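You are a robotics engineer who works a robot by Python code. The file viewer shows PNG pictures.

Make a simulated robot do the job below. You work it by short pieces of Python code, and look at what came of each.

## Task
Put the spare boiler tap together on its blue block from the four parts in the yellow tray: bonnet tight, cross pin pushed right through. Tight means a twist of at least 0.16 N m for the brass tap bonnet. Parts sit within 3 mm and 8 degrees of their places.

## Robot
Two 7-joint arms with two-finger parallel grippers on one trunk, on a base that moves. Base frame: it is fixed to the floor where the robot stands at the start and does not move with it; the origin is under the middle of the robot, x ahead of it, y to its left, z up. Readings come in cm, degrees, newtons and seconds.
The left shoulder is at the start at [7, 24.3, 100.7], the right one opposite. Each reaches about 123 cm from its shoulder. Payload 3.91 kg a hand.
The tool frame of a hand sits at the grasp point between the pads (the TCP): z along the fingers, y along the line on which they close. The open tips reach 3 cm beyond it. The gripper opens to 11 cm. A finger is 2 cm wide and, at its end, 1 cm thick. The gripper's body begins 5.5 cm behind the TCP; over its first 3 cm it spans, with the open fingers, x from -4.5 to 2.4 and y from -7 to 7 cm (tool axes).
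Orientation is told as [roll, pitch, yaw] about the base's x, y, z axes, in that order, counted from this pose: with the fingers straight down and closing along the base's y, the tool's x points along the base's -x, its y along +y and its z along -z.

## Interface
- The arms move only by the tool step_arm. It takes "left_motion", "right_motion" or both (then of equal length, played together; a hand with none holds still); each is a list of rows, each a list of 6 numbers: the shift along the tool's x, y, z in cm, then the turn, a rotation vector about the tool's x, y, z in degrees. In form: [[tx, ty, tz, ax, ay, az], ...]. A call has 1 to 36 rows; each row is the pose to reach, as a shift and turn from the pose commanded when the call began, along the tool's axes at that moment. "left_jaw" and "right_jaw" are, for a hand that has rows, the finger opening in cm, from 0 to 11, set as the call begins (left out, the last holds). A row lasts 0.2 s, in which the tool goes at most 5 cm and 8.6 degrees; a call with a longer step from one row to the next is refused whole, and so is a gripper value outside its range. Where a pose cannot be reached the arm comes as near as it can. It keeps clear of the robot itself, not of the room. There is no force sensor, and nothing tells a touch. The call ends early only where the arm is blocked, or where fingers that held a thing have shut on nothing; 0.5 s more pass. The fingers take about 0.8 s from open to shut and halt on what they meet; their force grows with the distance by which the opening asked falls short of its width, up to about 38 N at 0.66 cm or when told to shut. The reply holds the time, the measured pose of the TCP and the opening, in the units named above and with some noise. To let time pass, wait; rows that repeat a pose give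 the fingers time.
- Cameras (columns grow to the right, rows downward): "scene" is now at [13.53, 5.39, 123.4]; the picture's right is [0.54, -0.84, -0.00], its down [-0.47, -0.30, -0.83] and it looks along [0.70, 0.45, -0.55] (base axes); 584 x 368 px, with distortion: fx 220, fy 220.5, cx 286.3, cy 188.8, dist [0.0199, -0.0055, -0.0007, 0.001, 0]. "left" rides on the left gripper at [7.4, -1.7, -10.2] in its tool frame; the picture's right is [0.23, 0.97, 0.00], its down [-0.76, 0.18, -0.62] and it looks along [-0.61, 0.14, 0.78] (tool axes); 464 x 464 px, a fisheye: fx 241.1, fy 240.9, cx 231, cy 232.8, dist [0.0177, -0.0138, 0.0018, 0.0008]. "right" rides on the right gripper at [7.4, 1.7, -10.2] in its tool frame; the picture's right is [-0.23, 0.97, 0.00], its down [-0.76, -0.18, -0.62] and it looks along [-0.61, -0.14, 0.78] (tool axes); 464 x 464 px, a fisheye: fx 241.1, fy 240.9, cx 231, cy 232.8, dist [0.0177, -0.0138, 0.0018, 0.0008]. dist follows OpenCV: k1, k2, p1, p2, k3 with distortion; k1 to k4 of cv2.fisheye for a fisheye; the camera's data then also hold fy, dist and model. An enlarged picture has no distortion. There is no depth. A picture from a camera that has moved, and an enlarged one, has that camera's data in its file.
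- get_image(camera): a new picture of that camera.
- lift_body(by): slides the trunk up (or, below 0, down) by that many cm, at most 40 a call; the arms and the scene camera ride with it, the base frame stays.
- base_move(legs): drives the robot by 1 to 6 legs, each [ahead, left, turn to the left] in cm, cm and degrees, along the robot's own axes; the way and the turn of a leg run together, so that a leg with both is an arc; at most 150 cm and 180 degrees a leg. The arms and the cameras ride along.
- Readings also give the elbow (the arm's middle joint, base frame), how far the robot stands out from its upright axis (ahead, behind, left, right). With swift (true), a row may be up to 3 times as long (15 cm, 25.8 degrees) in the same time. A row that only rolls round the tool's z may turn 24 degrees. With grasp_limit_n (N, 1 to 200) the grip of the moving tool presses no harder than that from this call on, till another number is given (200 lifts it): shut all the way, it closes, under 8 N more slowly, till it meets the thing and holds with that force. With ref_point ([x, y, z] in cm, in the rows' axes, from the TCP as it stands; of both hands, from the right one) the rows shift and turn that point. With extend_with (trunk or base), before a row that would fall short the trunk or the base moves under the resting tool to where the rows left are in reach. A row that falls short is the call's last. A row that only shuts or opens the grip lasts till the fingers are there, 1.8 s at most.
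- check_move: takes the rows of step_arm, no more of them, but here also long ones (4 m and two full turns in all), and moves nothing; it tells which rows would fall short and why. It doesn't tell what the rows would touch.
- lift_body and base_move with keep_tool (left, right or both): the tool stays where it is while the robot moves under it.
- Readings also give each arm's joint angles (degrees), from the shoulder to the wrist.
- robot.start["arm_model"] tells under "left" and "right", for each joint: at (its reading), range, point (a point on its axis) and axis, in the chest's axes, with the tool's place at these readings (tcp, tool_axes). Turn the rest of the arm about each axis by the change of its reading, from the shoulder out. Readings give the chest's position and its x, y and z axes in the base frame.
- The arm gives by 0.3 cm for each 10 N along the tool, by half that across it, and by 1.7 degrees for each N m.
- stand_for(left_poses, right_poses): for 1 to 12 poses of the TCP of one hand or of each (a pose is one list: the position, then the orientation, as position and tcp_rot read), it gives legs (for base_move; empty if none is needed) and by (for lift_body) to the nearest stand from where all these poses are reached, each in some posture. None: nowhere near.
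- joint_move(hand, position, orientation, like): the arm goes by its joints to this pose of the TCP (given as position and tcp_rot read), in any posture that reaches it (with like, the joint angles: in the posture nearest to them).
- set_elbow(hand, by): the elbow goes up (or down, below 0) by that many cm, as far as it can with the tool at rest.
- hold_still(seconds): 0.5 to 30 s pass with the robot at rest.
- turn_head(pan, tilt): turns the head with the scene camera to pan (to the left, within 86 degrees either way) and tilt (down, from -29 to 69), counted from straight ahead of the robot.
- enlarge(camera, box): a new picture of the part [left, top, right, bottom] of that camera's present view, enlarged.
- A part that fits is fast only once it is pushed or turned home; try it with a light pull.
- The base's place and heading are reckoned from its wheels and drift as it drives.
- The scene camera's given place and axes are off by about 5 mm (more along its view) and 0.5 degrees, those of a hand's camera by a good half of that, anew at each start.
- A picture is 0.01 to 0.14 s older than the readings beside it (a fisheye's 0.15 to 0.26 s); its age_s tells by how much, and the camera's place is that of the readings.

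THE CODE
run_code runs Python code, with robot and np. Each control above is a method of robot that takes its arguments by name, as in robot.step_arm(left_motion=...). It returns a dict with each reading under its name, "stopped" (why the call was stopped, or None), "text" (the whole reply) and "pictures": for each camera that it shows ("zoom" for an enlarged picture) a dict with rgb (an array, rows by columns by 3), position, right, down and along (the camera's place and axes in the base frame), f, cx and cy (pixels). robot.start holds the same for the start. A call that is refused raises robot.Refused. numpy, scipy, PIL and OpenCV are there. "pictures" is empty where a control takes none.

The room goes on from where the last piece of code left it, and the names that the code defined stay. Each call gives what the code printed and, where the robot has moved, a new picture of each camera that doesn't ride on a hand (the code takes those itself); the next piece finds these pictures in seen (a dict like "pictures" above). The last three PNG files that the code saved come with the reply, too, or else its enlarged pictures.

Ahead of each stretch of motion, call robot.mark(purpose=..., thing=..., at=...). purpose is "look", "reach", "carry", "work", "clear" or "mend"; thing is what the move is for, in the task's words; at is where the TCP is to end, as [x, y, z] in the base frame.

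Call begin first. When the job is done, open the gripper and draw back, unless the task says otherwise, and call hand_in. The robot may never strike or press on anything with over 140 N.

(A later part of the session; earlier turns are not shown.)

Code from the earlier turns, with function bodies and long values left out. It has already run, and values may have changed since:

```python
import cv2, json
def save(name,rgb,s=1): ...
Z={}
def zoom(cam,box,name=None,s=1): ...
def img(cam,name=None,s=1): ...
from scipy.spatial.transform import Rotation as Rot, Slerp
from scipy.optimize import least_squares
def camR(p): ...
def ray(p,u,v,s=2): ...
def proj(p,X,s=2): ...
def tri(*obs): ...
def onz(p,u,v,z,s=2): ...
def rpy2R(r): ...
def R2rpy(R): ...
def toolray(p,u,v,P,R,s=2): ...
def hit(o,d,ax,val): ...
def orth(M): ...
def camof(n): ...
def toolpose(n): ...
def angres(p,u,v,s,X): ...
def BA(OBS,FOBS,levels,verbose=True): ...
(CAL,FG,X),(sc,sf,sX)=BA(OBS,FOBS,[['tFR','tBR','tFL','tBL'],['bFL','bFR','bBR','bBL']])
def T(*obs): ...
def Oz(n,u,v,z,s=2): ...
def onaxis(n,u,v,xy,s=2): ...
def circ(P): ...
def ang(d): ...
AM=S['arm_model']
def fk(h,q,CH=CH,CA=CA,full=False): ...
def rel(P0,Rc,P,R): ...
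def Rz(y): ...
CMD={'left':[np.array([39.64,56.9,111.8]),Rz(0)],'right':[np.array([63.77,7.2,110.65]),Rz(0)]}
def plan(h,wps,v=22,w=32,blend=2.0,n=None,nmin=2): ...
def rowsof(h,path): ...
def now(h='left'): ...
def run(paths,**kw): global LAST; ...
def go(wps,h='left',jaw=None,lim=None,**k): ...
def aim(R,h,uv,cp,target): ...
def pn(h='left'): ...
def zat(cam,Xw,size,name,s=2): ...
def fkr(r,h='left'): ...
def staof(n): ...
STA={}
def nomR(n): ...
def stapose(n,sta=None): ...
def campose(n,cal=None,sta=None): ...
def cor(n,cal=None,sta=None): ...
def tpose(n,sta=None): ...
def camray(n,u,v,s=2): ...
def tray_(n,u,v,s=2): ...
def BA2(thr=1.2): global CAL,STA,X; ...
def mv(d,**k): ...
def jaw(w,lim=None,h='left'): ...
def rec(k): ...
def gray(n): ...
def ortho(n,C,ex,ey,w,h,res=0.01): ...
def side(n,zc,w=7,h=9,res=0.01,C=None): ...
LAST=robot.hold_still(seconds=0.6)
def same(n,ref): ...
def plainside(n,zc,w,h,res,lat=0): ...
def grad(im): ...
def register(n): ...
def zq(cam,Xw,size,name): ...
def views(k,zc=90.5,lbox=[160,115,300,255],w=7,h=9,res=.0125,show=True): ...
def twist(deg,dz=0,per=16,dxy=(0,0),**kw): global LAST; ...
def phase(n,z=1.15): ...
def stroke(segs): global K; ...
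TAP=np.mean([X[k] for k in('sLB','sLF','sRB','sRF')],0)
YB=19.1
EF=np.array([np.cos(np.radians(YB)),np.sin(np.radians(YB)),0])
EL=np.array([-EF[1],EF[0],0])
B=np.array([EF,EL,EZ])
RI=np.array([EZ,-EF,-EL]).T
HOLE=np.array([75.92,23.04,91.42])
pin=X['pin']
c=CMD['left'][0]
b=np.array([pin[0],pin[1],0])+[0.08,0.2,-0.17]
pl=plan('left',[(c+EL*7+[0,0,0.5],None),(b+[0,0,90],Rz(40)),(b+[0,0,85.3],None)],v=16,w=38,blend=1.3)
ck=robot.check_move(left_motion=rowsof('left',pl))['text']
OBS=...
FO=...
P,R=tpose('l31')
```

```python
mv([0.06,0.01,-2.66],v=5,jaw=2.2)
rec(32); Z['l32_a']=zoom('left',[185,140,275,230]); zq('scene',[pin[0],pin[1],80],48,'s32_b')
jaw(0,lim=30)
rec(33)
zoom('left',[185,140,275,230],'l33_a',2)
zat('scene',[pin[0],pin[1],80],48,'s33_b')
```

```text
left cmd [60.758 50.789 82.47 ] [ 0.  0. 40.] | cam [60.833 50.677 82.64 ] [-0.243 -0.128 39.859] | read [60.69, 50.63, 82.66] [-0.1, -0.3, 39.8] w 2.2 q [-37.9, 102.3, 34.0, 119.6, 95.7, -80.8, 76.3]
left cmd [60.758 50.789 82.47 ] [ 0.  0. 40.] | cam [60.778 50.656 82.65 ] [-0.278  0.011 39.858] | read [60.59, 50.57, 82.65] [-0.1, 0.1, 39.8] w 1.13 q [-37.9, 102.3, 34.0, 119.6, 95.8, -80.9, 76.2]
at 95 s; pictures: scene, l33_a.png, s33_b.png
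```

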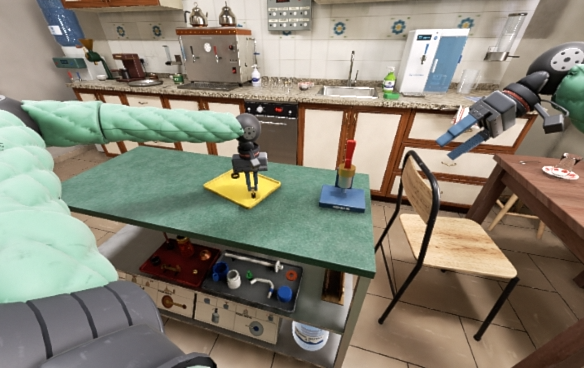

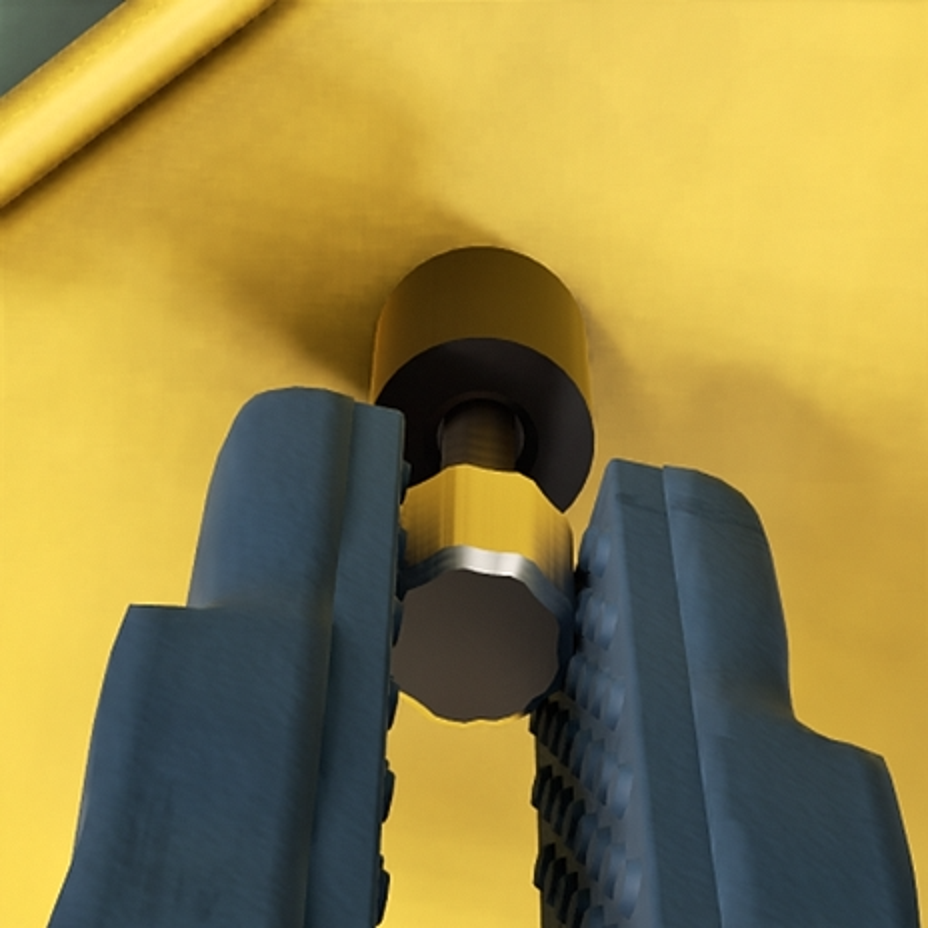

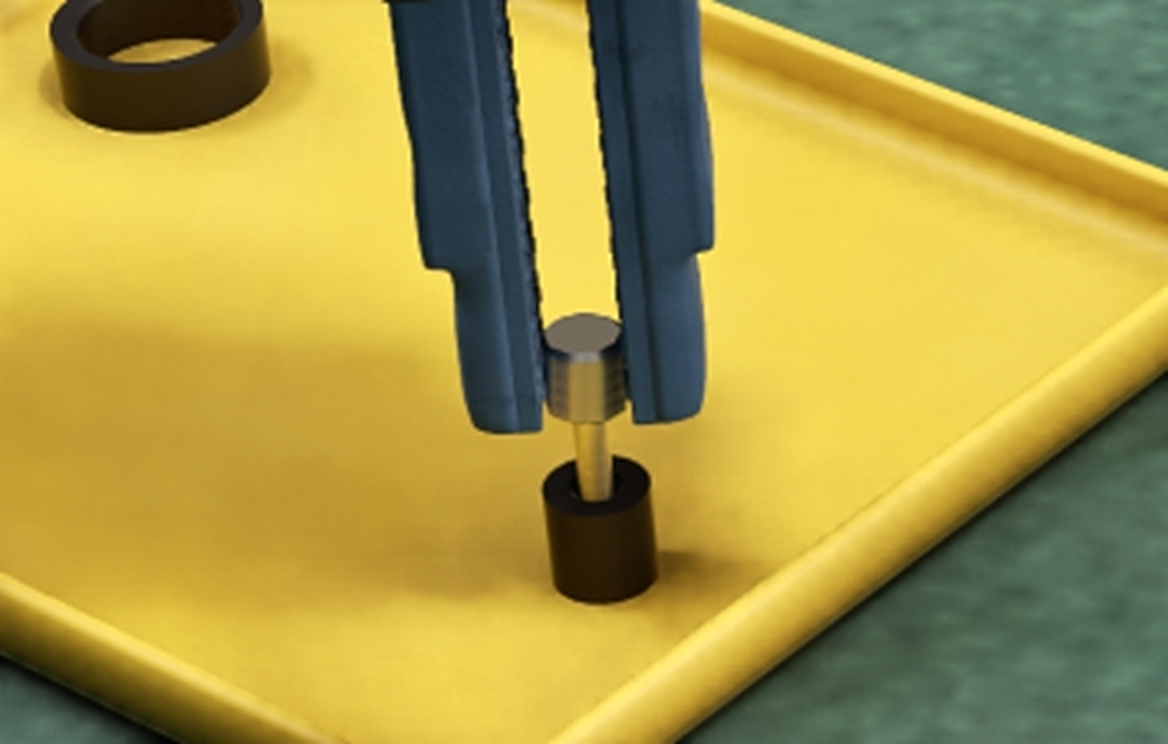

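```python
robot.mark(purpose='carry',thing='cross pin',at=[float(x) for x in HOLE+EL*8.4])
c=CMD['left'][0]; off=np.array([0.1,0.2,-0.17])
pl=plan('left',[(c+[0,0,5.5],None),(HOLE+off+EL*13,RI),(HOLE+off+EL*8.4,None)],v=12,w=36,blend=1.0)
ck=robot.check_move(left_motion=rowsof('left',pl))['text'];print(ck,len(pl))
print([ (p-c).round(2) for p,_ in pl[:7]])
if ck.startswith('every'):
    run({'left':pl})
    rec(34)
    zoom('left',[190,115,270,195],'l34_a',2)
    zat('scene',HOLE+EL*3,48,'s34_a')
    zat('right',HOLE+EL*3,50,'r34_a')
```

```text
left hand would fall short: row 18, 19, 20, 21, 22, 23, 24, 25, 26 (row 18: joint 1, 5 at its end (1 is at the shoulder); short by 1.1 cm and 6.0 degrees; another posture of the arm reaches the last pose; with extend_with the robot looks for a place from which the rows are in reach) 26
[array([-0.  , -0.  ,  0.19]), array([-0.  , -0.  ,  0.74]), array([ 0.  , -0.  ,  1.66]), array([ 0.  , -0.  ,  2.94]), array([ 0.03, -0.04,  4.5 ]), array([ 0.36, -0.5 ,  5.54]), array([ 1.05, -1.45,  5.81])]
at 95 s; pictures: scene
```

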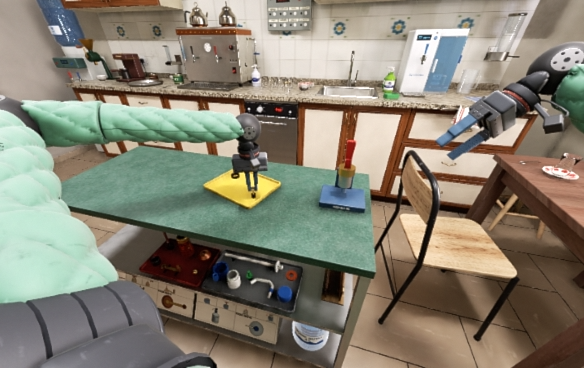

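```python
CHn,CAn=np.array(LAST['chest position']),np.array(LAST['chest axes']).T
q0=np.array(LAST['left_joint angles']); dP=CMD['left'][0]-fk('left',q0,CHn,CAn)[0]
rg=np.array(AM['left']['range'])
def ik(P,R,q,q1):
    def f(x):
        p,r=fk('left',np.r_[q1,x],CHn,CAn); return np.r_[p+dP-P,Rot.from_matrix(R.T@r).as_rotvec(degrees=True)]
    s=least_squares(f,q[1:]); return np.r_[q1,s.x],s.cost
q=q0.copy()
for p,R in pl:
    q,e=ik(p,R,q,-38)
    print(q.round(0),round(e,2))
for q1 in range(-65,100,15):
    q,e=ik(*pl[-1],q,q1); print(q.round(0),round(e,2),fk('left',q,CHn,CAn,True)[2][3])
```

```text
[-38. 102.  34. 119.  96. -81.  76.] 0.0
[-38. 102.  35. 119.  97. -82.  76.] 0.0
[-38. 102.  36. 119.  97. -83.  76.] 0.0
[-38. 102.  38. 119.  98. -85.  76.] 0.0
[-38. 102.  40. 119.  99. -86.  76.] 0.0
[-38. 102.  40. 118. 102. -86.  77.] 0.0
[-38. 103.  40. 116. 108. -83.  78.] 0.0
[-38. 104.  39. 114. 114. -80.  79.] 0.0
[-38. 104.  38. 112. 120. -77.  80.] 0.0
[-38. 105.  37. 111. 126. -74.  80.] 0.0
[-38. 105.  35. 110. 133. -71.  80.] 0.0
[-38. 106.  34. 109. 139. -68.  80.] 0.0
[-38. 107.  32. 108. 146. -64.  79.] 0.0
[-38. 107.  30. 108. 153. -61.  78.] 0.0
[-38. 108.  28. 108. 161. -58.  76.] 0.0
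[-38. 109.  26. 108. 170. -55.  73.] 0.0
[-38. 110.  24. 108. 180. -52.  69.] 0.0
[-38. 112.  21. 109. 191. -50.  63.] 0.0
[-38. 114.  18. 109. 203. -49.  56.] 0.0
[-38. 117.  14. 110. 217. -50.  49.] 0.0
[-38. 122.  11. 111. 229. -53.  42.] 0.0
[-38. 128.   7. 111. 237. -57.  36.] 0.0
[-38. 136.   2. 112. 246. -64.  31.] 0.0
[-38. 140.  -0. 112. 249. -66.  29.] 0.05
[-38. 140.  -0. 112. 250. -66.  29.] 0.13
[-38. 141.  -0. 112. 250. -66.  29.] 0.16
[-65. 108.  50. 112. 206. -37.  60.] 0.0 [ 26.27   74.58  107.004]
[-50. 115.  30. 112. 221. -43.  48.] 0.0 [ 28.225  72.369 114.122]
[-35. 138.  -0. 114. 248. -63.  30.] 3.28 [ 33.38   60.423 131.476]
[-20. 117.  -0. 121. 226. -46.  46.] 56.34 [ 19.274  72.235 122.824]
[ -5.  82.   0. 123. 170. -36.  90.] 82.98 [10.264 77.761 92.931]
[ 10.  52.   0. 118. 127. -50. 124.] 29.39 [16.598 66.88  68.666]
[ 25.  54. -14. 112. 129. -48. 124.] 0.0 [24.228 67.381 72.724]
[ 40.  69. -39. 112. 155. -37. 104.] 0.0 [23.529 73.69  85.773]
[ 55.  73. -58. 112. 168. -35.  92.] 0.0 [23.836 74.973 91.492]
[ 70.  75. -76. 112. 178. -34.  84.] 0.0 [24.242 75.41  95.498]
[ 85.  75. -94. 112. 187. -35.  77.] 0.0 [24.719 75.489 98.979]
at 95 s; pictures: none, as the robot has not moved
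```

```python
qa,_=ik(c+[0,0,6],Rz(40),q0,-38)
for dist in(9.5,11):
  qb,e=ik(HOLE+off+EL*dist,RI,np.array([-50,115,30,112,41,43,-132.]),-45);print(qa.round(),qb.round(),e)
  for f in np.linspace(0,1,11):
    p,r,pts=fk('left',qa+f*(qb-qa),CHn,CAn,True);p=p+dP
    print(round(f,1),B@(p-HOLE),'tip',B@(p+r@[0,0,6.3]-HOLE),'cam',B@(p+r@[11,-2,-12]-HOLE),'elbow',pts[3])
print(R2rpy(RI),np.abs(rpy2R(R2rpy(RI))-RI).max())
```

```text
[-38. 102.  41. 119.  99. -88.  76.] [ -45.  118.   22.  112.   45.   46. -135.] 1.3090813555669735e-24
0.0 [-5.247 31.183 -2.95 ] tip [-5.247 31.183 -9.25 ] cam [-14.81  25.39   9.05] elbow [ 17.597  76.698 109.47 ]
0.1 [-1.102 28.674 -4.151] tip [  0.008  28.041 -10.32 ] cam [-14.097  28.011   5.834] elbow [ 18.64   76.322 110.38 ]
0.2 [ 2.684 26.149 -4.624] tip [  4.806  24.852 -10.412] cam [-11.448  30.939   2.183] elbow [ 19.696  75.909 111.258]
0.3 [ 5.842 23.551 -4.47 ] tip [ 8.787 21.542 -9.664] cam [-6.791 33.376 -0.877] elbow [ 20.763  75.461 112.102]
0.4 [ 8.14  20.872 -3.846] tip [11.645 18.099 -8.287] cam [-0.774 34.563 -2.406] elbow [ 21.841  74.977 112.913]
0.5 [ 9.411 18.162 -2.946] tip [13.152 14.588 -6.54 ] cam [ 5.349 34.018 -1.907] elbow [ 22.928  74.458 113.69 ]
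0.6 [ 9.561 15.534 -1.97 ] tip [13.185 11.16  -4.694] cam [10.099 31.743  0.471] elbow [ 24.022  73.905 114.432]
0.7 [ 8.582 13.159 -1.1  ] tip [11.733  8.042 -2.992] cam [12.252 28.316  3.978] elbow [ 25.122  73.318 115.139]
0.8 [ 6.561 11.245 -0.473] tip [ 8.908  5.512 -1.62 ] cam [11.28  24.765  7.524] elbow [ 26.227  72.698 115.811]
0.9 [ 3.67  10.012 -0.163] tip [ 4.939  3.863 -0.678] cam [ 7.54  22.25  10.048] elbow [ 27.335  72.046 116.448]
1.0 [ 0.16   9.656 -0.17 ] tip [ 0.16   3.356 -0.17 ] cam [ 2.16  21.656 10.83 ] elbow [ 28.446  71.361 117.048]
[-38. 102.  41. 119.  99. -88.  76.] [ -45.  115.   23.  111.   41.   46. -132.] 1.897313690576993e-26
0.0 [-5.247 31.183 -2.95 ] tip [-5.247 31.183 -9.25 ] cam [-14.81  25.39   9.05] elbow [ 17.597  76.698 109.47 ]
0.1 [-0.994 28.883 -4.13 ] tip [  0.155  28.255 -10.293] cam [-14.038  28.123   5.783] elbow [ 18.483  76.39  110.192]
0.2 [ 2.897 26.569 -4.544] tip [  5.094  25.285 -10.307] cam [-11.369  31.173   2.11 ] elbow [ 19.379  76.058 110.888]
0.3 [ 6.141 24.173 -4.303] tip [ 9.191 22.187 -9.445] cam [-6.724 33.775 -0.94 ] elbow [ 20.286  75.701 111.558]
0.4 [ 8.497 21.679 -3.583] tip [12.124 18.935 -7.942] cam [-0.737 35.185 -2.426] elbow [ 21.203  75.321 112.201]
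0.5 [ 9.789 19.131 -2.599] tip [13.659 15.588 -6.085] cam [ 5.359 34.905 -1.863] elbow [ 22.127  74.916 112.818]
0.6 [ 9.922 16.639 -1.571] tip [13.669 12.293 -4.172] cam [10.096 32.897  0.581] elbow [ 23.059  74.489 113.408]
0.7 [ 8.891 14.377 -0.701] tip [12.146  9.281 -2.47 ] cam [12.256 29.685  4.128] elbow [ 23.997  74.038 113.97 ]
0.8 [ 6.787 12.559 -0.138] tip [ 9.21   6.838 -1.182] cam [11.298 26.259  7.67 ] elbow [ 24.941  73.565 114.505]
0.9 [ 3.791 11.417  0.038] tip [ 5.1    5.271 -0.415] cam [ 7.562 23.776 10.139] elbow [ 25.889  73.069 115.012]
1.0 [ 0.16  11.156 -0.17 ] tip [ 0.16   4.856 -0.17 ] cam [ 2.16  23.156 10.83 ] elbow [ 26.842  72.552 115.492]
solution.py:74: UserWarning: Gimbal lock detected. Setting third angle to zero since it is not possible to uniquely determine all angles.
[-109.1   90.     0. ] 3.3306690738754696e-16
at 95 s; pictures: none, as the robot has not moved
```

```python
import warnings; warnings.filterwarnings('ignore')
robot.mark(purpose='carry',thing='cross pin',at=[float(x) for x in HOLE+EL*8.0])
mv([0,0,7],v=9)
Pt=HOLE+EL*11.5
try:
    LAST=robot.joint_move(hand='left',position=[float(x) for x in Pt],orientation=[0,90,90+YB],like=[-45,115,23,111,41,46,-132])
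    CMD['left']=[Pt.copy(),RI.copy()]
    print(LAST['text']); P,R=now(); print(B@(P-HOLE),Rot.from_matrix(RI.T@R).as_rotvec(degrees=True))
    rec(34)
    zoom('left',[190,105,280,195],'l34_a',2)
    zat('scene',HOLE+EL*4.5,50,'s34_a')
    zat('right',HOLE+EL*4,56,'r34_a')
except robot.Refused as e: print('refused',e)
```

```text
left cmd [60.758 50.789 89.47 ] [ 0.  0. 40.] | cam [60.721 50.641 89.7  ] [-0.203  0.185 39.909] | read [60.53, 50.6, 89.56] [-0.2, 0.1, 39.8] w 1.13 q [-33.5, 102.3, 37.2, 118.9, 100.2, -87.3, 75.7]
refused it found no way there; nothing moved
at 96 s; pictures: scene
```

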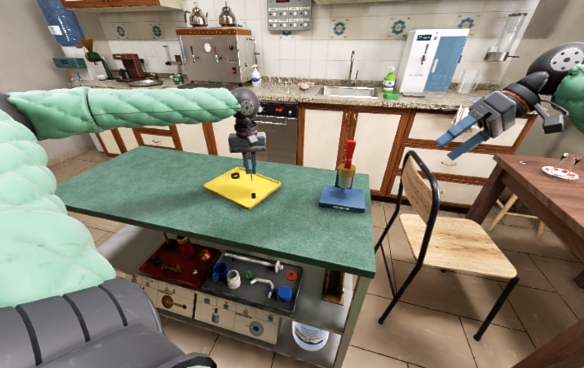

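```python
qa=np.array(LAST['left_joint angles']); CHn,CAn=np.array(LAST['chest position']),np.array(LAST['chest axes']).T
pa,ra=fk('left',qa,CHn,CAn); dP=CMD['left'][0]-pa; dR=CMD['left'][1]@ra.T
def jpath(qb,Pend,Rend,n):
    u=np.linspace(0,1,1001); vel=np.clip(np.minimum(u,1-u)/0.12,0,1); s=np.cumsum(vel); s/=s[-1]; out=[]
    for f in np.interp(np.arange(1,n+1)/n,u,s):
        p,r=fk('left',qa+f*(qb-qa),CHn,CAn); out.append((p+dP,Rot.from_rotvec(Rot.from_matrix(dR).as_rotvec()*(1-f)).as_matrix()@r))
    out[-1]=(Pend,Rend); return out
RB=RI@Rot.from_euler('z',180,degrees=True).as_matrix()
Pt=HOLE+off+EL*10
for Rr_,j7 in((RI,-132),(RB,48)):
  for q1 in(-45,-55):
    qb,e=ik(Pt,Rr_,np.array([-50,115,30,112,41,43,j7*1.]),q1)
    pl=jpath(qb,Pt,Rr_,36)
    st=max(np.degrees(Rot.from_matrix(a[1].T@b[1]).magnitude()) for a,b in zip(pl,pl[1:]))
    print(qb.round(),round(st,1),robot.check_move(left_motion=rowsof('left',pl))['text'])
```

```text
[ -45.  117.   22.  112.   44.   46. -134.] 9.1 left hand would fall short: row 24, 25, 27, 28, 29, 30, 31, 32, 33, 34, 35, 36 (row 24: joint 5, 7 at its end (1 is at the shoulder); short by 0.1 cm and 15.0 degrees; another posture of the arm reaches the last pose; with extend_with the robot looks for a place from which the rows are in reach)
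[ -55.  110.   38.  112.   32.   41. -125.] 9.1 left hand would fall short: row 24, 25, 27, 28, 29, 30, 31, 32, 33, 34, 35, 36 (row 24: joint 5, 7 at its end (1 is at the shoulder); short by 0.0 cm and 15.0 degrees; another posture of the arm reaches the last pose; with extend_with the robot looks for a place from which the rows are in reach)
[-45. 117.  22. 112.  44.  46.  46.] 4.5 every row is in reach
[-55. 110.  38. 112.  32.  41.  55.] 4.5 every row is in reach
at 96 s; pictures: scene
```

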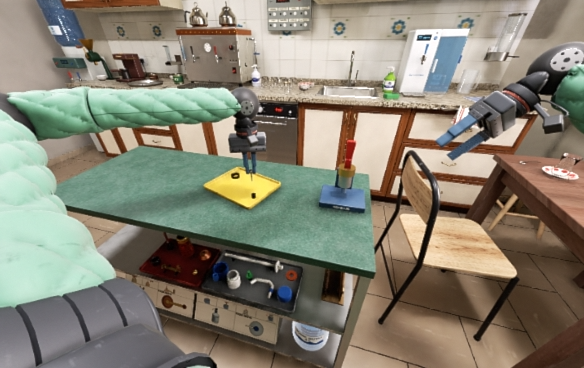

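```python
Z['r34']=robot.get_image(camera='right')['pictures']['right']; P,R=tpose('r34')
zq('scene',P+R@[3,0,-12],150,'s34_h')
im=ortho('s34_h',P+R@[3,2,-12],R[:,2],R[:,0],36,28,.035).copy()
for x in range(-8,17,2):
    y=int((x-3+14)/.035); cv2.line(im,(0,y),(im.shape[1],y),(255,255,0),1); cv2.putText(im,str(x),(5,y-3),0,.5,(255,255,0),1)
save('hand.png',im)
```

```text
Traceback (most recent call last):
  File "code64", line 3, in <module>
    zq('scene',P+R@[3,0,-12],150,'s34_h')
    ~~^^^^^^^^^^^^^^^^^^^^^^^^^^^^^^^^^^^
  File "code39", line 18, in zq
    Z[name]=zoom(cam,[u-h,v-hv,u+h,v+hv])
            ~~~~^^^^^^^^^^^^^^^^^^^^^^^^^
  File "code2", line 8, in zoom
    p=robot.enlarge(camera=cam,box=[float(b) for b in box])['pictures']['zoom']
      ~~~~~~~~~~~~~^^^^^^^^^^^^^^^^^^^^^^^^^^^^^^^^^^^^^^^^
Refused: 604.297230159874 is not a number from 0 to 584
at 96 s; pictures: none, as the robot has not moved
```

```python
Z['s34_h']=zoom('scene',[440,55,584,165])
im=ortho('s34_h',P+R@[3,2,-12],R[:,2],R[:,0],36,28,.035).copy()
for x in range(-8,17,2):
    y=int((x-3+14)/.035); cv2.line(im,(0,y),(im.shape[1],y),(255,255,0),1); cv2.putText(im,str(x),(5,y-3),0,.5,(255,255,0),1)
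save('hand.png',im)
```

```text
at 96 s; pictures: hand.png
```

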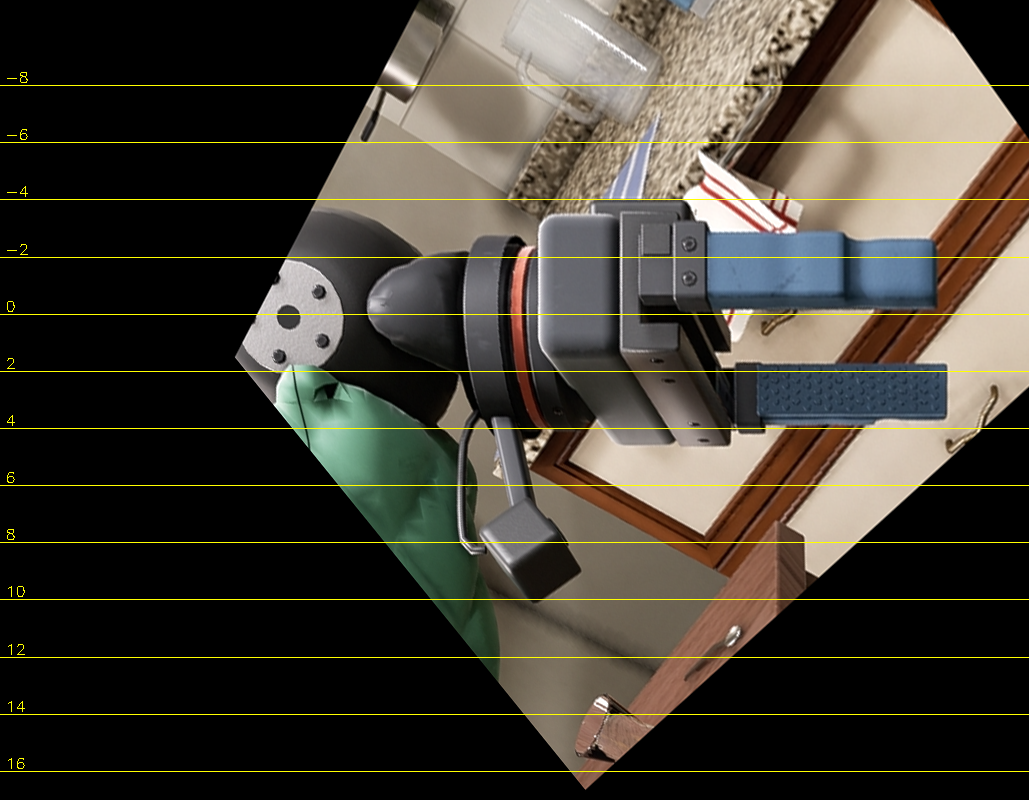

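```python
Pt=HOLE+off+EL*9.6
qb,e=ik(Pt,RB,np.array([-50,115,30,112,41,43,48.]),-48)
pl=jpath(qb,Pt,RB,26)
print(min((p+r@[0,0,6.3])[2] for p,r in pl),min((p+r@[10,-2,-11.5])[2] for p,r in pl),min(np.linalg.norm((p+r@[0,0,6.3]-HOLE)[:2]) for p,r in pl))
ck=robot.check_move(left_motion=rowsof('left',pl+[(Pt-EL*3,RB),(Pt-EL*6.5,RB)]))['text'];print(ck)
if ck.startswith('every'):
    run({'left':pl})
    print(LAST['text']); P,R=now(); print(B@(P-HOLE),Rot.from_matrix(RB.T@R).as_rotvec(degrees=True))
    rec(35)
    zoom('left',[190,110,280,200],'l35_a',2)
    zat('scene',HOLE+EL*3.5,48,'s35_a')
    zat('right',HOLE+EL*3.5,56,'r35_a')
```

```text
82.00234629969887 81.25 3.45996658231286
every row is in reach
left cmd [72.879 32.312 91.25 ] [-70.9 -90.    0. ] | cam [72.616 32.003 91.573] [-50.792 -89.656 -20.316] | read [72.63, 32.03, 91.49] [-70.3, -89.9, -0.6] w 1.13 q [-42.7, 120.0, 18.5, 112.0, 48.3, 47.8, 42.2]
time_s: 102.0
left_position: [72.63, 32.03, 91.49]
left_tcp_rot: [-70.3, -89.9, -0.6]
left_width: 1.13
left_joint angles: [-42.7, 120.0, 18.5, 112.0, 48.3, 47.8, 42.2]
left_elbow: [28.42, 70.6, 118.7]
right_position: [75.29, -1.38, 103.3]
right_tcp_rot: [33.2, -21.2, 54.7]
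right_width: 11.0
right_joint angles: [80.0, 29.7, -55.2, 95.2, -66.7, 94.4, -170.8]
right_elbow: [55.33, -48.35, 94.39]
left joints allow a turn about the tool's z of: [230.0, -140.0]
trunk travel left (down, up): [-45.2, 48.8]
robot x, y, heading: [-0.01, 0.1, 0.0]
stands out: [87.0, 27.0, 80.6, 58.0]
chest position: [1.06, 0.36, 100.63]
chest axes: [[1.0, 0.0, -0.0095], [0.0, 1.0, -0.0023], [0.0095, 0.0023, 1.0]]
head pan, tilt: [32.5, 33.1]
[-0.189  9.551  0.153] [ 0.208  0.218 -0.266]
at 102 s; pictures: scene, l35_a.png, s35_a.png, r35_a.png
```

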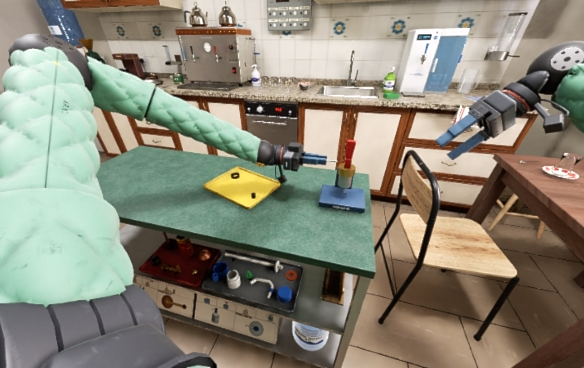

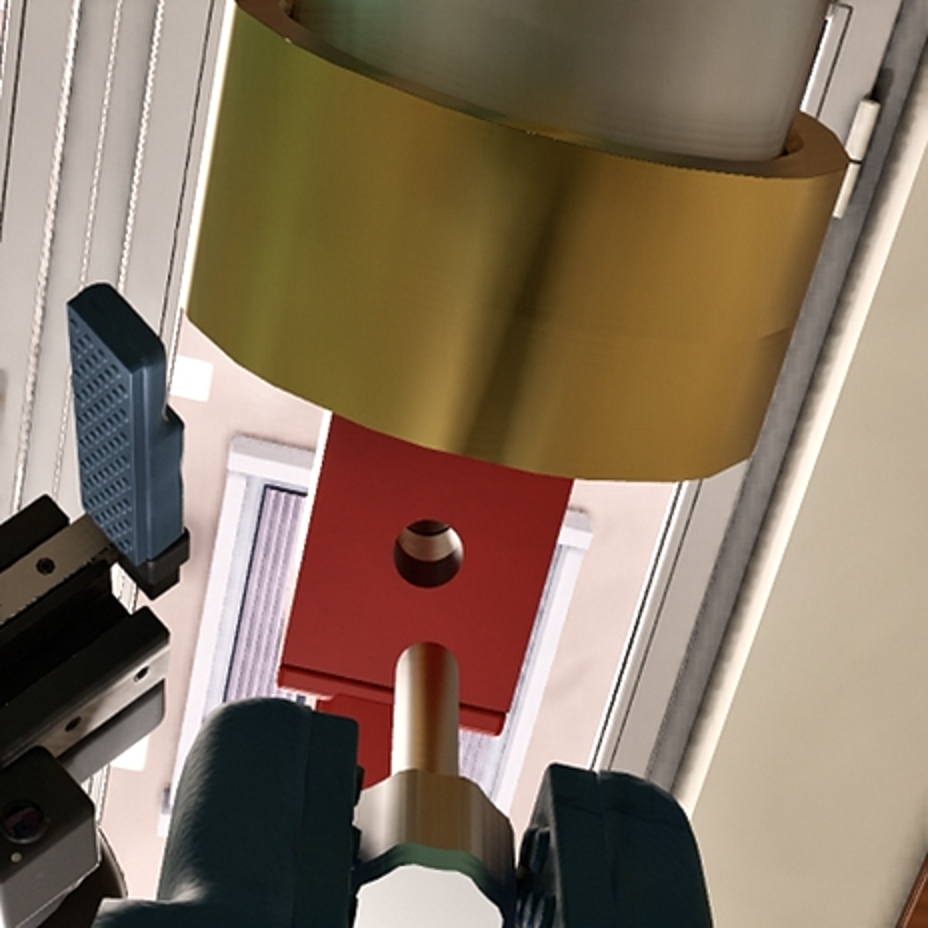

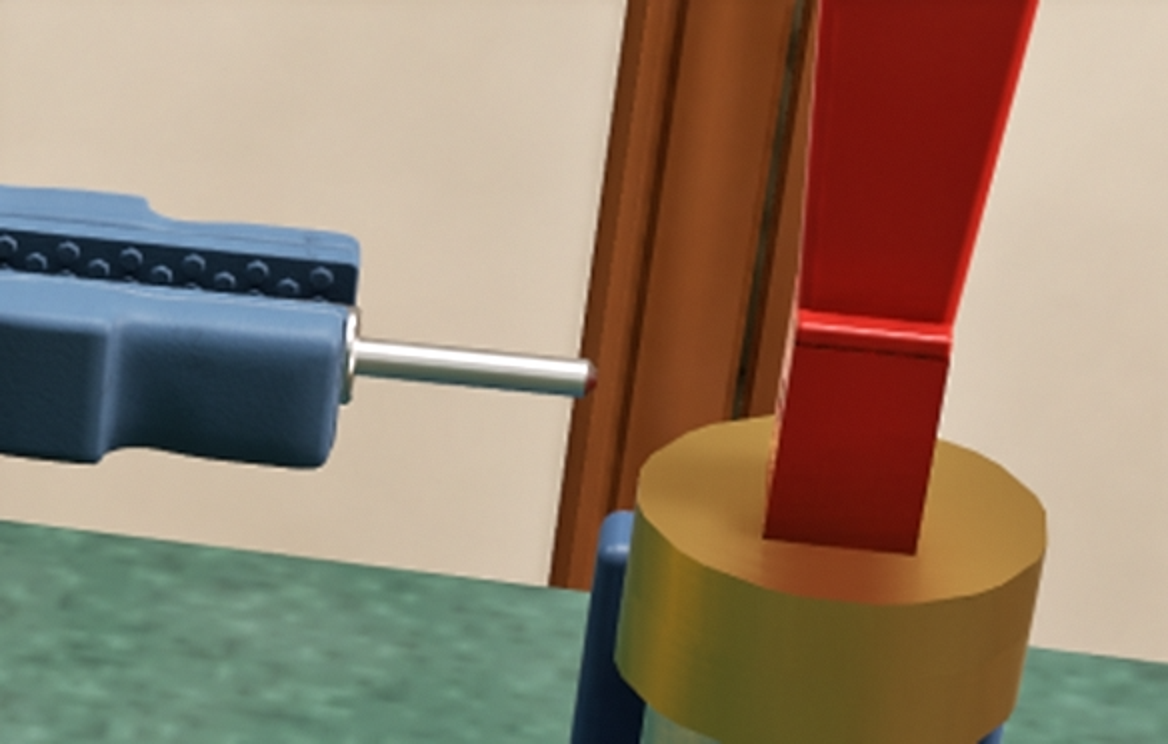

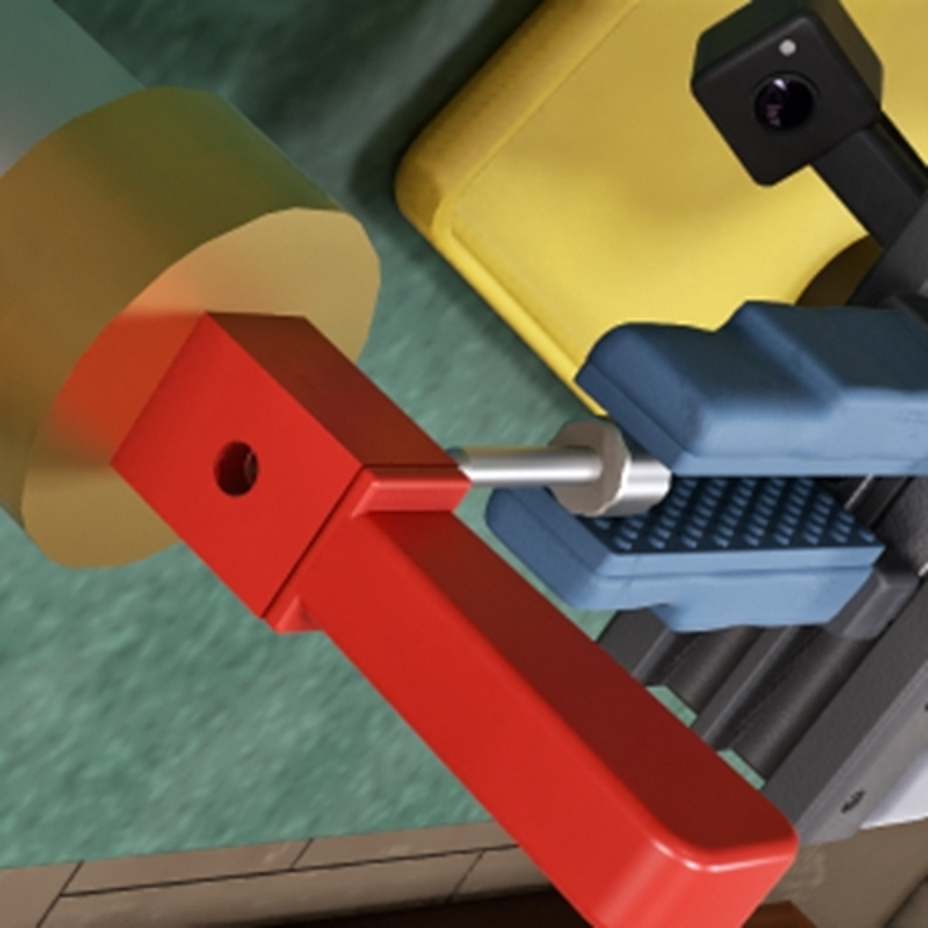

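```python
OBS+=[('HsFL','s35_a',797,343),('HsFL','r35_a',459,467),('HsFL','l35_a',280,663),('HsFR','s35_a',948,359),('HsFR','r35_a',360,466),
('HbFL','s35_a',764,538),('HbFL','r35_a',303,316),('HbFR','s35_a',916,555),('HbFR','r35_a',205,313),
('p35e','s35_a',585,377),('p35e','l35_a',427,670.5),('p35b','s35_a',355,357),('p35b','r35_a',587,467)]
FO+=[('l35',(.98,-.625,3.01),'l35_a',358,717),('l35',(.98,.625,3.01),'l35_a',550,763),('l35',(.98,-.625,3.01),'r35_a',574,378),('l35',(-.98,-.625,3.01),'r35_a',676,475),('l35',(-.98,.625,3.01),'r35_a',616,553),('l35',(-.98,.625,3.01),'s35_a',359,264)]
BA2()
P,R=tpose('l35')
print('tool',B@(P-HOLE),Rot.from_matrix(RB.T@R).as_rotvec(degrees=True))
for k in('HsFL','HsFR','HbFL','HbFR','p35e','p35b'): print(k,B@(X[k]-HOLE),R.T@(X[k]-P))
def onplane(n,u,v,P0,N):
    o,d=ray(cor(n),u,v); return o+d*((P0-o)@N)/(d@N)
hl=onplane('l35_a',428,553,X['HsFL'],EL); hr=onplane('r35_a',236,468,X['HsFR'],EL)
print('hole L',B@(hl-HOLE),R.T@(hl-P),'hole R',B@(hr-HOLE),R.T@(hr-P))
print('hole size',np.linalg.norm(onplane('l35_a',393,552,X['HsFL'],EL)-onplane('l35_a',464,554,X['HsFL'],EL)))
print('handle yaw',ang(Oz('r35_a',111,463,X['HbFR'][2])-Oz('r35_a',205,313,X['HbFR'][2])),ang(Oz('l35_a',505,711,X['HsFL'][2])-Oz('l35_a',280,663,X['HsFL'][2])),ang(Oz('s35_a',764,538,X['HbFR'][2])-Oz('s35_a',916,555,X['HbFR'][2]))-90)
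```

```text
('tFR', 'r1') [0.995 1.473]
('pin', 'l24_a') [-0.473  1.492]
r0 (-0.98, 5.56, 3.01) r_f2 [ 0.286 -1.404]
l24 (0.98, 3.34, 3.01) s24_a [-0.384 -1.22 ]
l24 (-0.98, 3.34, 3.01) s24_a [ 0.51  -1.568]
l31 (0.98, 2.065, 3.01) l31_a [-1.652 -0.489]
l35 (0.98, -0.625, 3.01) l35_a [2.05  1.077]
l35 (0.98, 0.625, 3.01) l35_a [-1.789 -1.304]
cost 59.37700537515788 349
tool [-0.163  9.584  0.104] [ 0.105  0.147 -0.206]
HsFL [-1.224  0.883  1.423] [-1.338 -1.05   8.7  ]
HsFR [-1.182 -0.972  1.382] [-1.302 -1.004 10.555]
HbFL [-1.212  0.911 -1.387] [ 1.472 -1.028  8.679]
HbFR [-1.207 -0.994 -1.356] [ 1.436 -1.02  10.583]
p35e [-0.14   3.42   0.068] [0.019 0.034 6.164]
p35b [-0.165  6.413  0.068] [0.028 0.004 3.171]
hole L [-0.134  0.883  0.08 ] [0.001 0.044 8.701] hole R [-0.125 -0.972  0.081] [-0.005  0.057 10.556]
hole size 0.6398892395776331
handle yaw 18.87 17.67 18.840000000000003
at 102 s; pictures: none, as the robot has not moved
```

```python
robot.mark(purpose='work',thing='cross pin',at=[float(x) for x in HOLE+EL*4.05-0.15*EF])
def pv(k):
    views(k,zc=91.4,lbox=[190,120,280,210],show=False)
    save('l%d_a.png'%k,Z['l%d_a'%k]['rgb'],2)
    save('side%d.png'%k,np.hstack([side('s%d_a'%k,91.4,10,7,.01,C=TAP+EL*1.6),side('r%d_a'%k,91.4,5.5,7,.01)]))
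C35=CMD['left'][0].copy()
mv(-EL*2.3,v=2.5)
pv(36)
```

```text
left cmd [73.631 30.138 91.25 ] [-70.9 -90.    0. ] | cam [73.426 30.065 91.66 ] [-57.938 -89.669 -13.107] | read [73.54, 29.97, 91.46] [-65.9, -89.7, -5.0] w 1.12 q [-45.1, 121.5, 21.2, 112.0, 50.5, 46.5, 40.7]
scene (0.8, 0.03, 0.045) right (0.89, -0.045, -0.135)
at 104 s; pictures: scene, l36_a.png, side36.png
```

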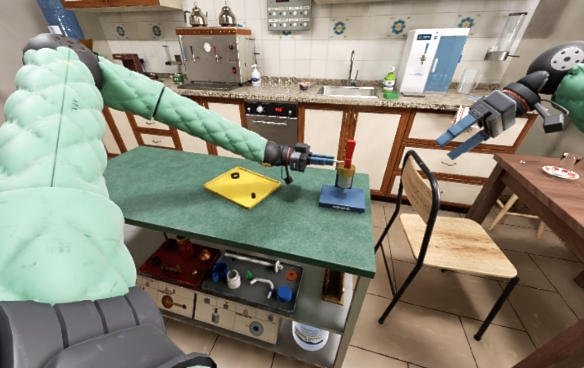

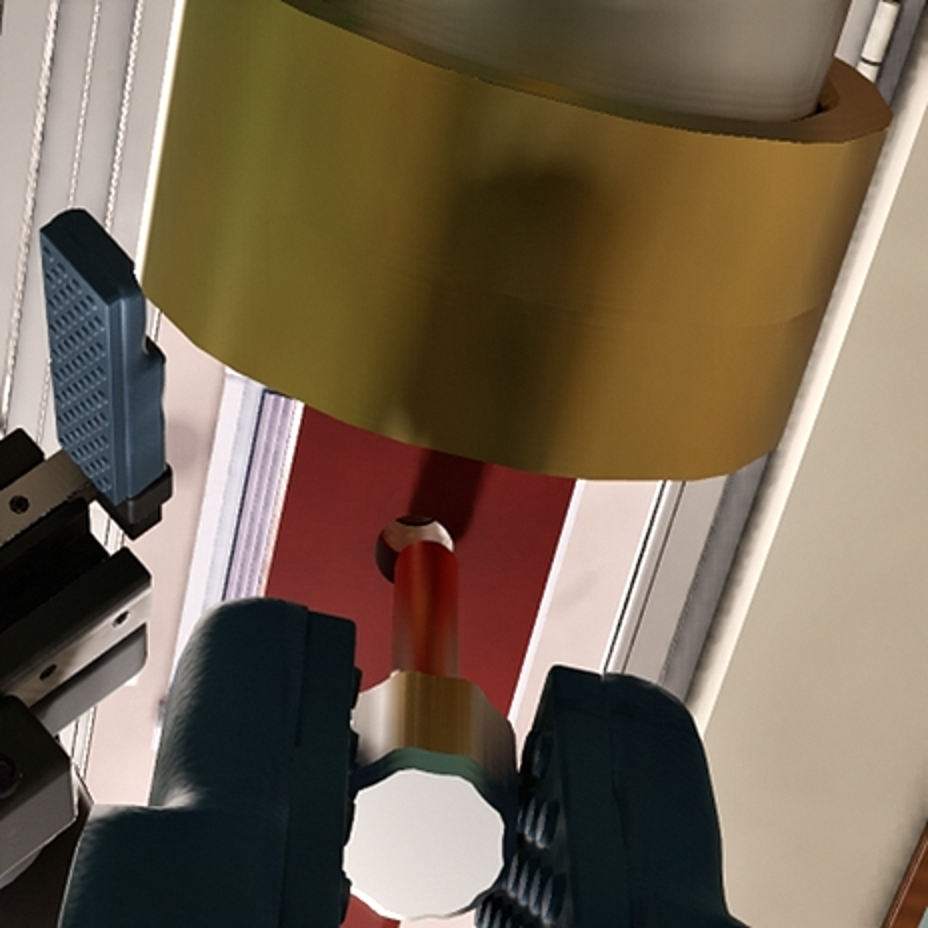

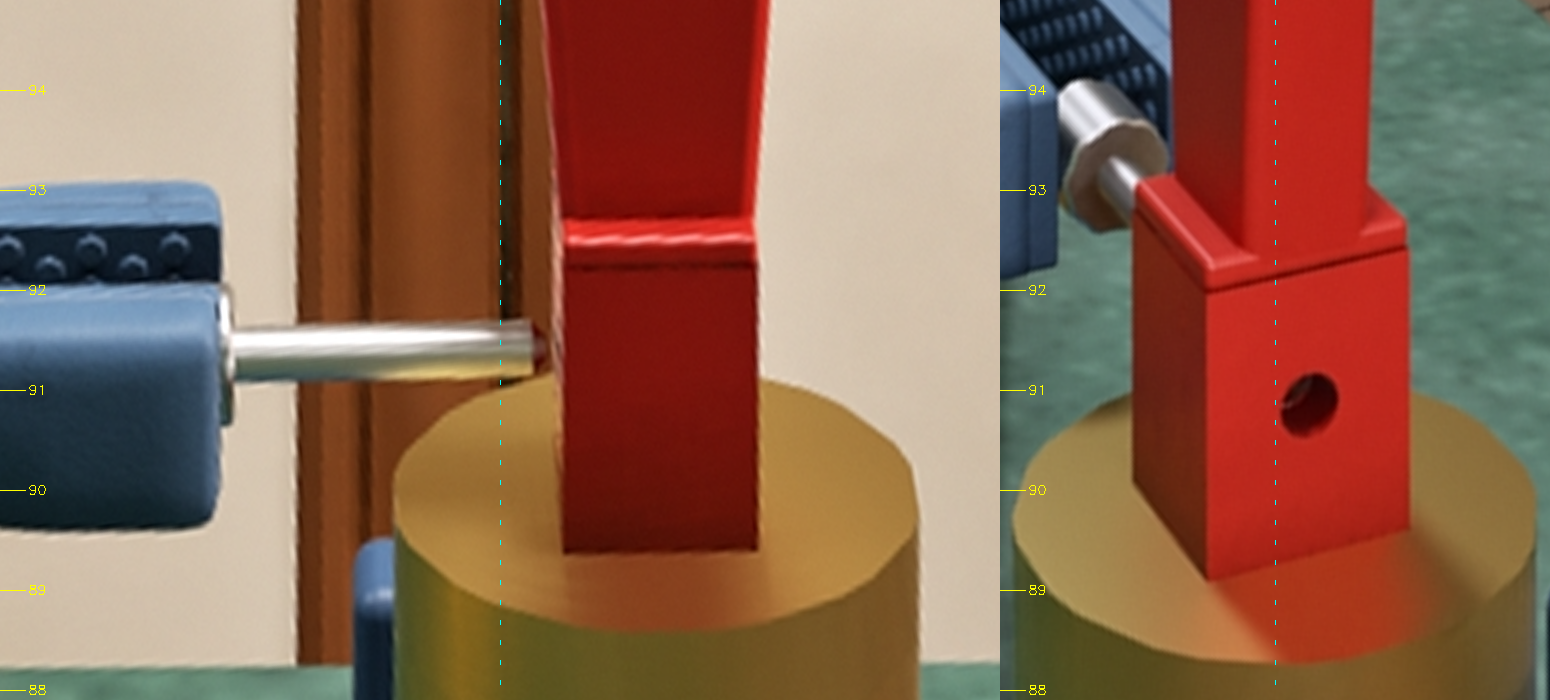

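```python
print(hit(*tray_('l36_a',415,551),2,6.42),hit(*tray_('l36_a',427,568),2,6.164))
P,R=tpose('l36')
zoom('left',[210,152,252,194],'l36_b',2)
im=ortho('l36_b',P+R@[0,0,6.42],R[:,1],R[:,0],1.6,1.6,.002).copy()
cv2.circle(im,(400+17,400+9),125,(0,255,255),1); save('o.png',im)
```

```text
[ 0.047 -0.068  6.42 ] [0.042 0.032 6.164]
at 104 s; pictures: l36_b.png, o.png
```

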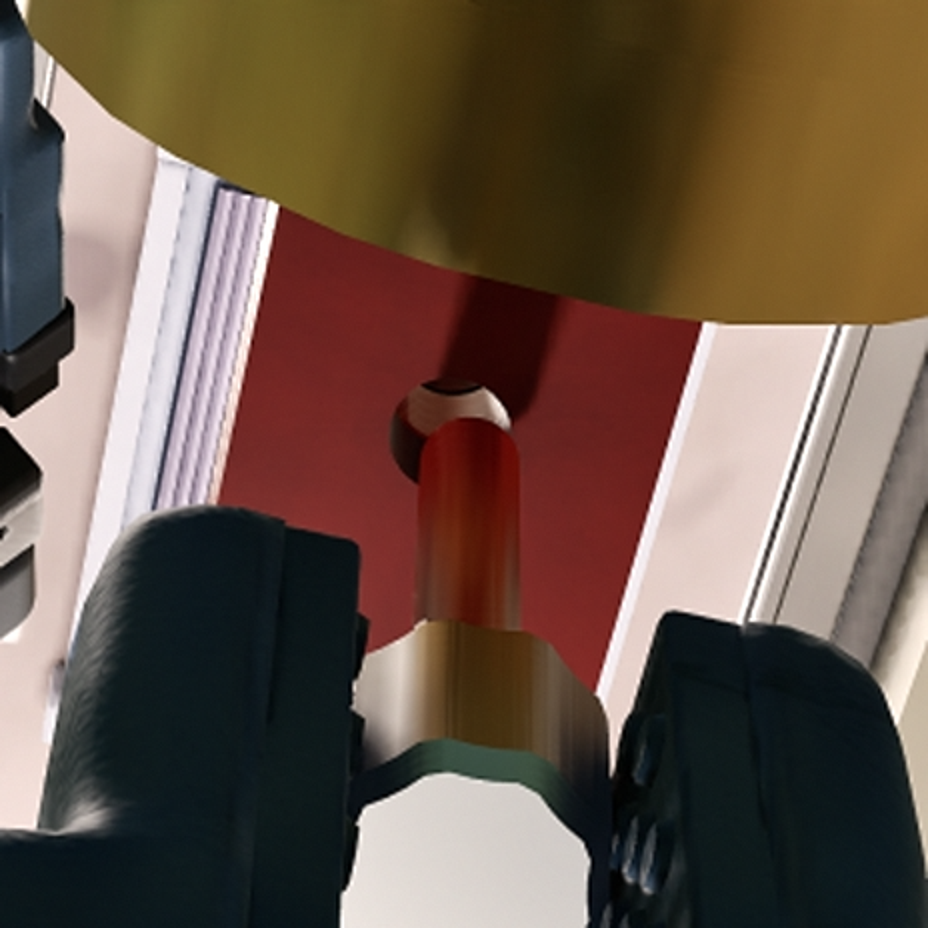

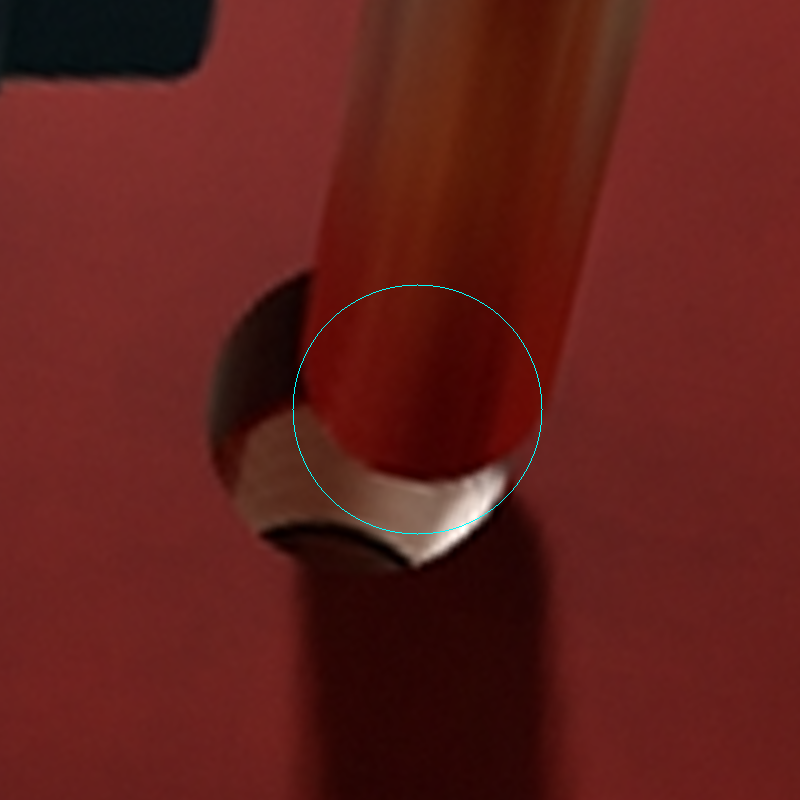

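```python
c=CMD['left'][0]-0.1*EF
run({'left':[(c-EL*d-EF*0.015*d,RB) for d in(0.04,0.15,0.4,0.7,1.0,1.3,1.5)]})
pv(37)
```

```text
left cmd [74.006 28.681 91.25 ] [-70.9 -90.    0. ] | cam [73.763 28.381 91.54 ] [-51.319 -89.779 -19.651] | read [73.98, 28.47, 91.31] [-56.8, -89.7, -14.0] w 1.12 q [-46.5, 122.4, 23.0, 112.3, 52.2, 45.3, 39.2]
scene (0.78, 0.015, 0.03) right (0.89, -0.09, -0.21)
at 106 s; pictures: scene, l37_a.png, side37.png
```

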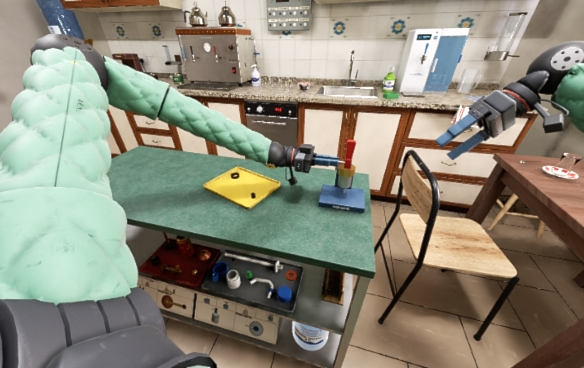

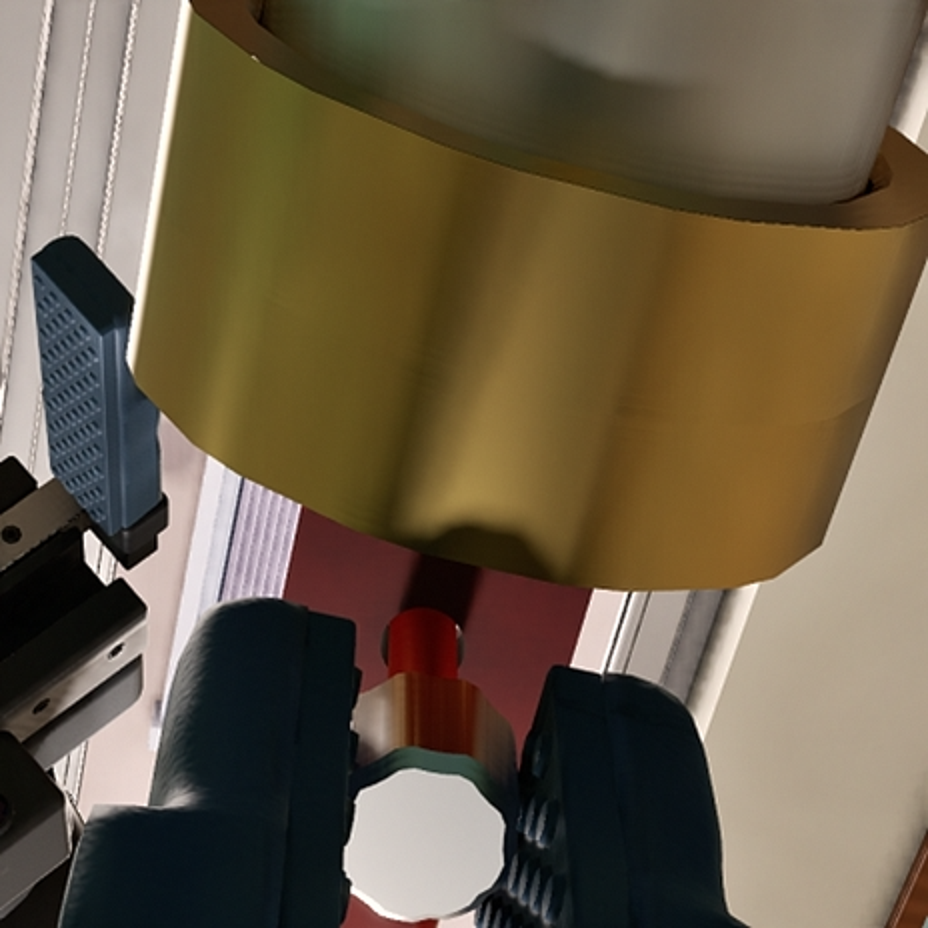

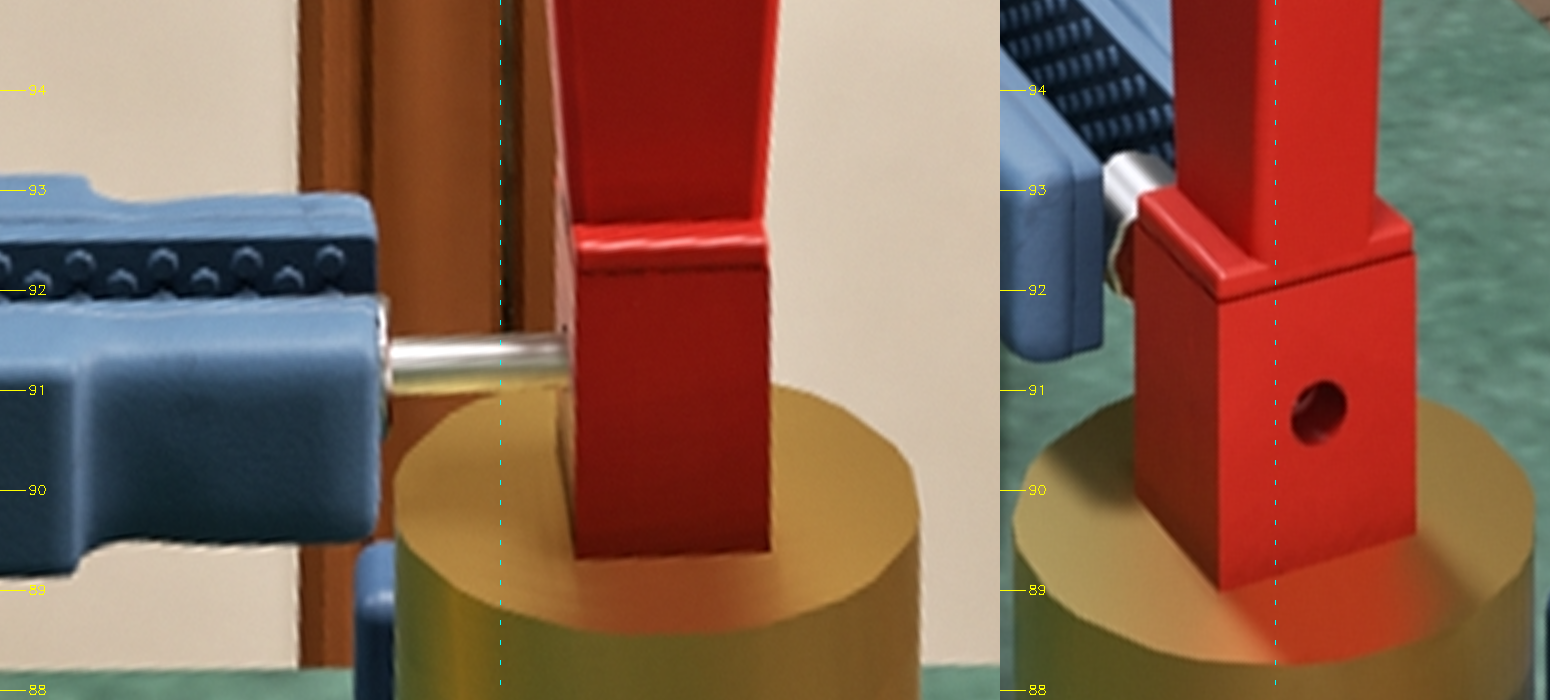

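```python
c=CMD['left'][0]+[0,0,0.06]
run({'left':[(c-EL*d-EF*0.01*d+[0,0,0.02*d],RB) for d in(0.1,0.3,0.6,0.9,1.2,1.45,1.6)]})
pv(38)
```

```text
left cmd [74.515 27.163 91.342] [-70.9 -90.    0. ] | cam [74.349 27.008 91.622] [-45.197 -89.606 -25.669] | read [74.36, 26.86, 91.5] [-59.7, -89.6, -11.2] w 1.12 q [-47.8, 123.4, 24.5, 112.3, 53.6, 44.6, 38.5]
scene (0.79, 0.015, 0.045) right (0.9, -0.03, -0.105)
at 108 s; pictures: scene, l38_a.png, side38.png
```

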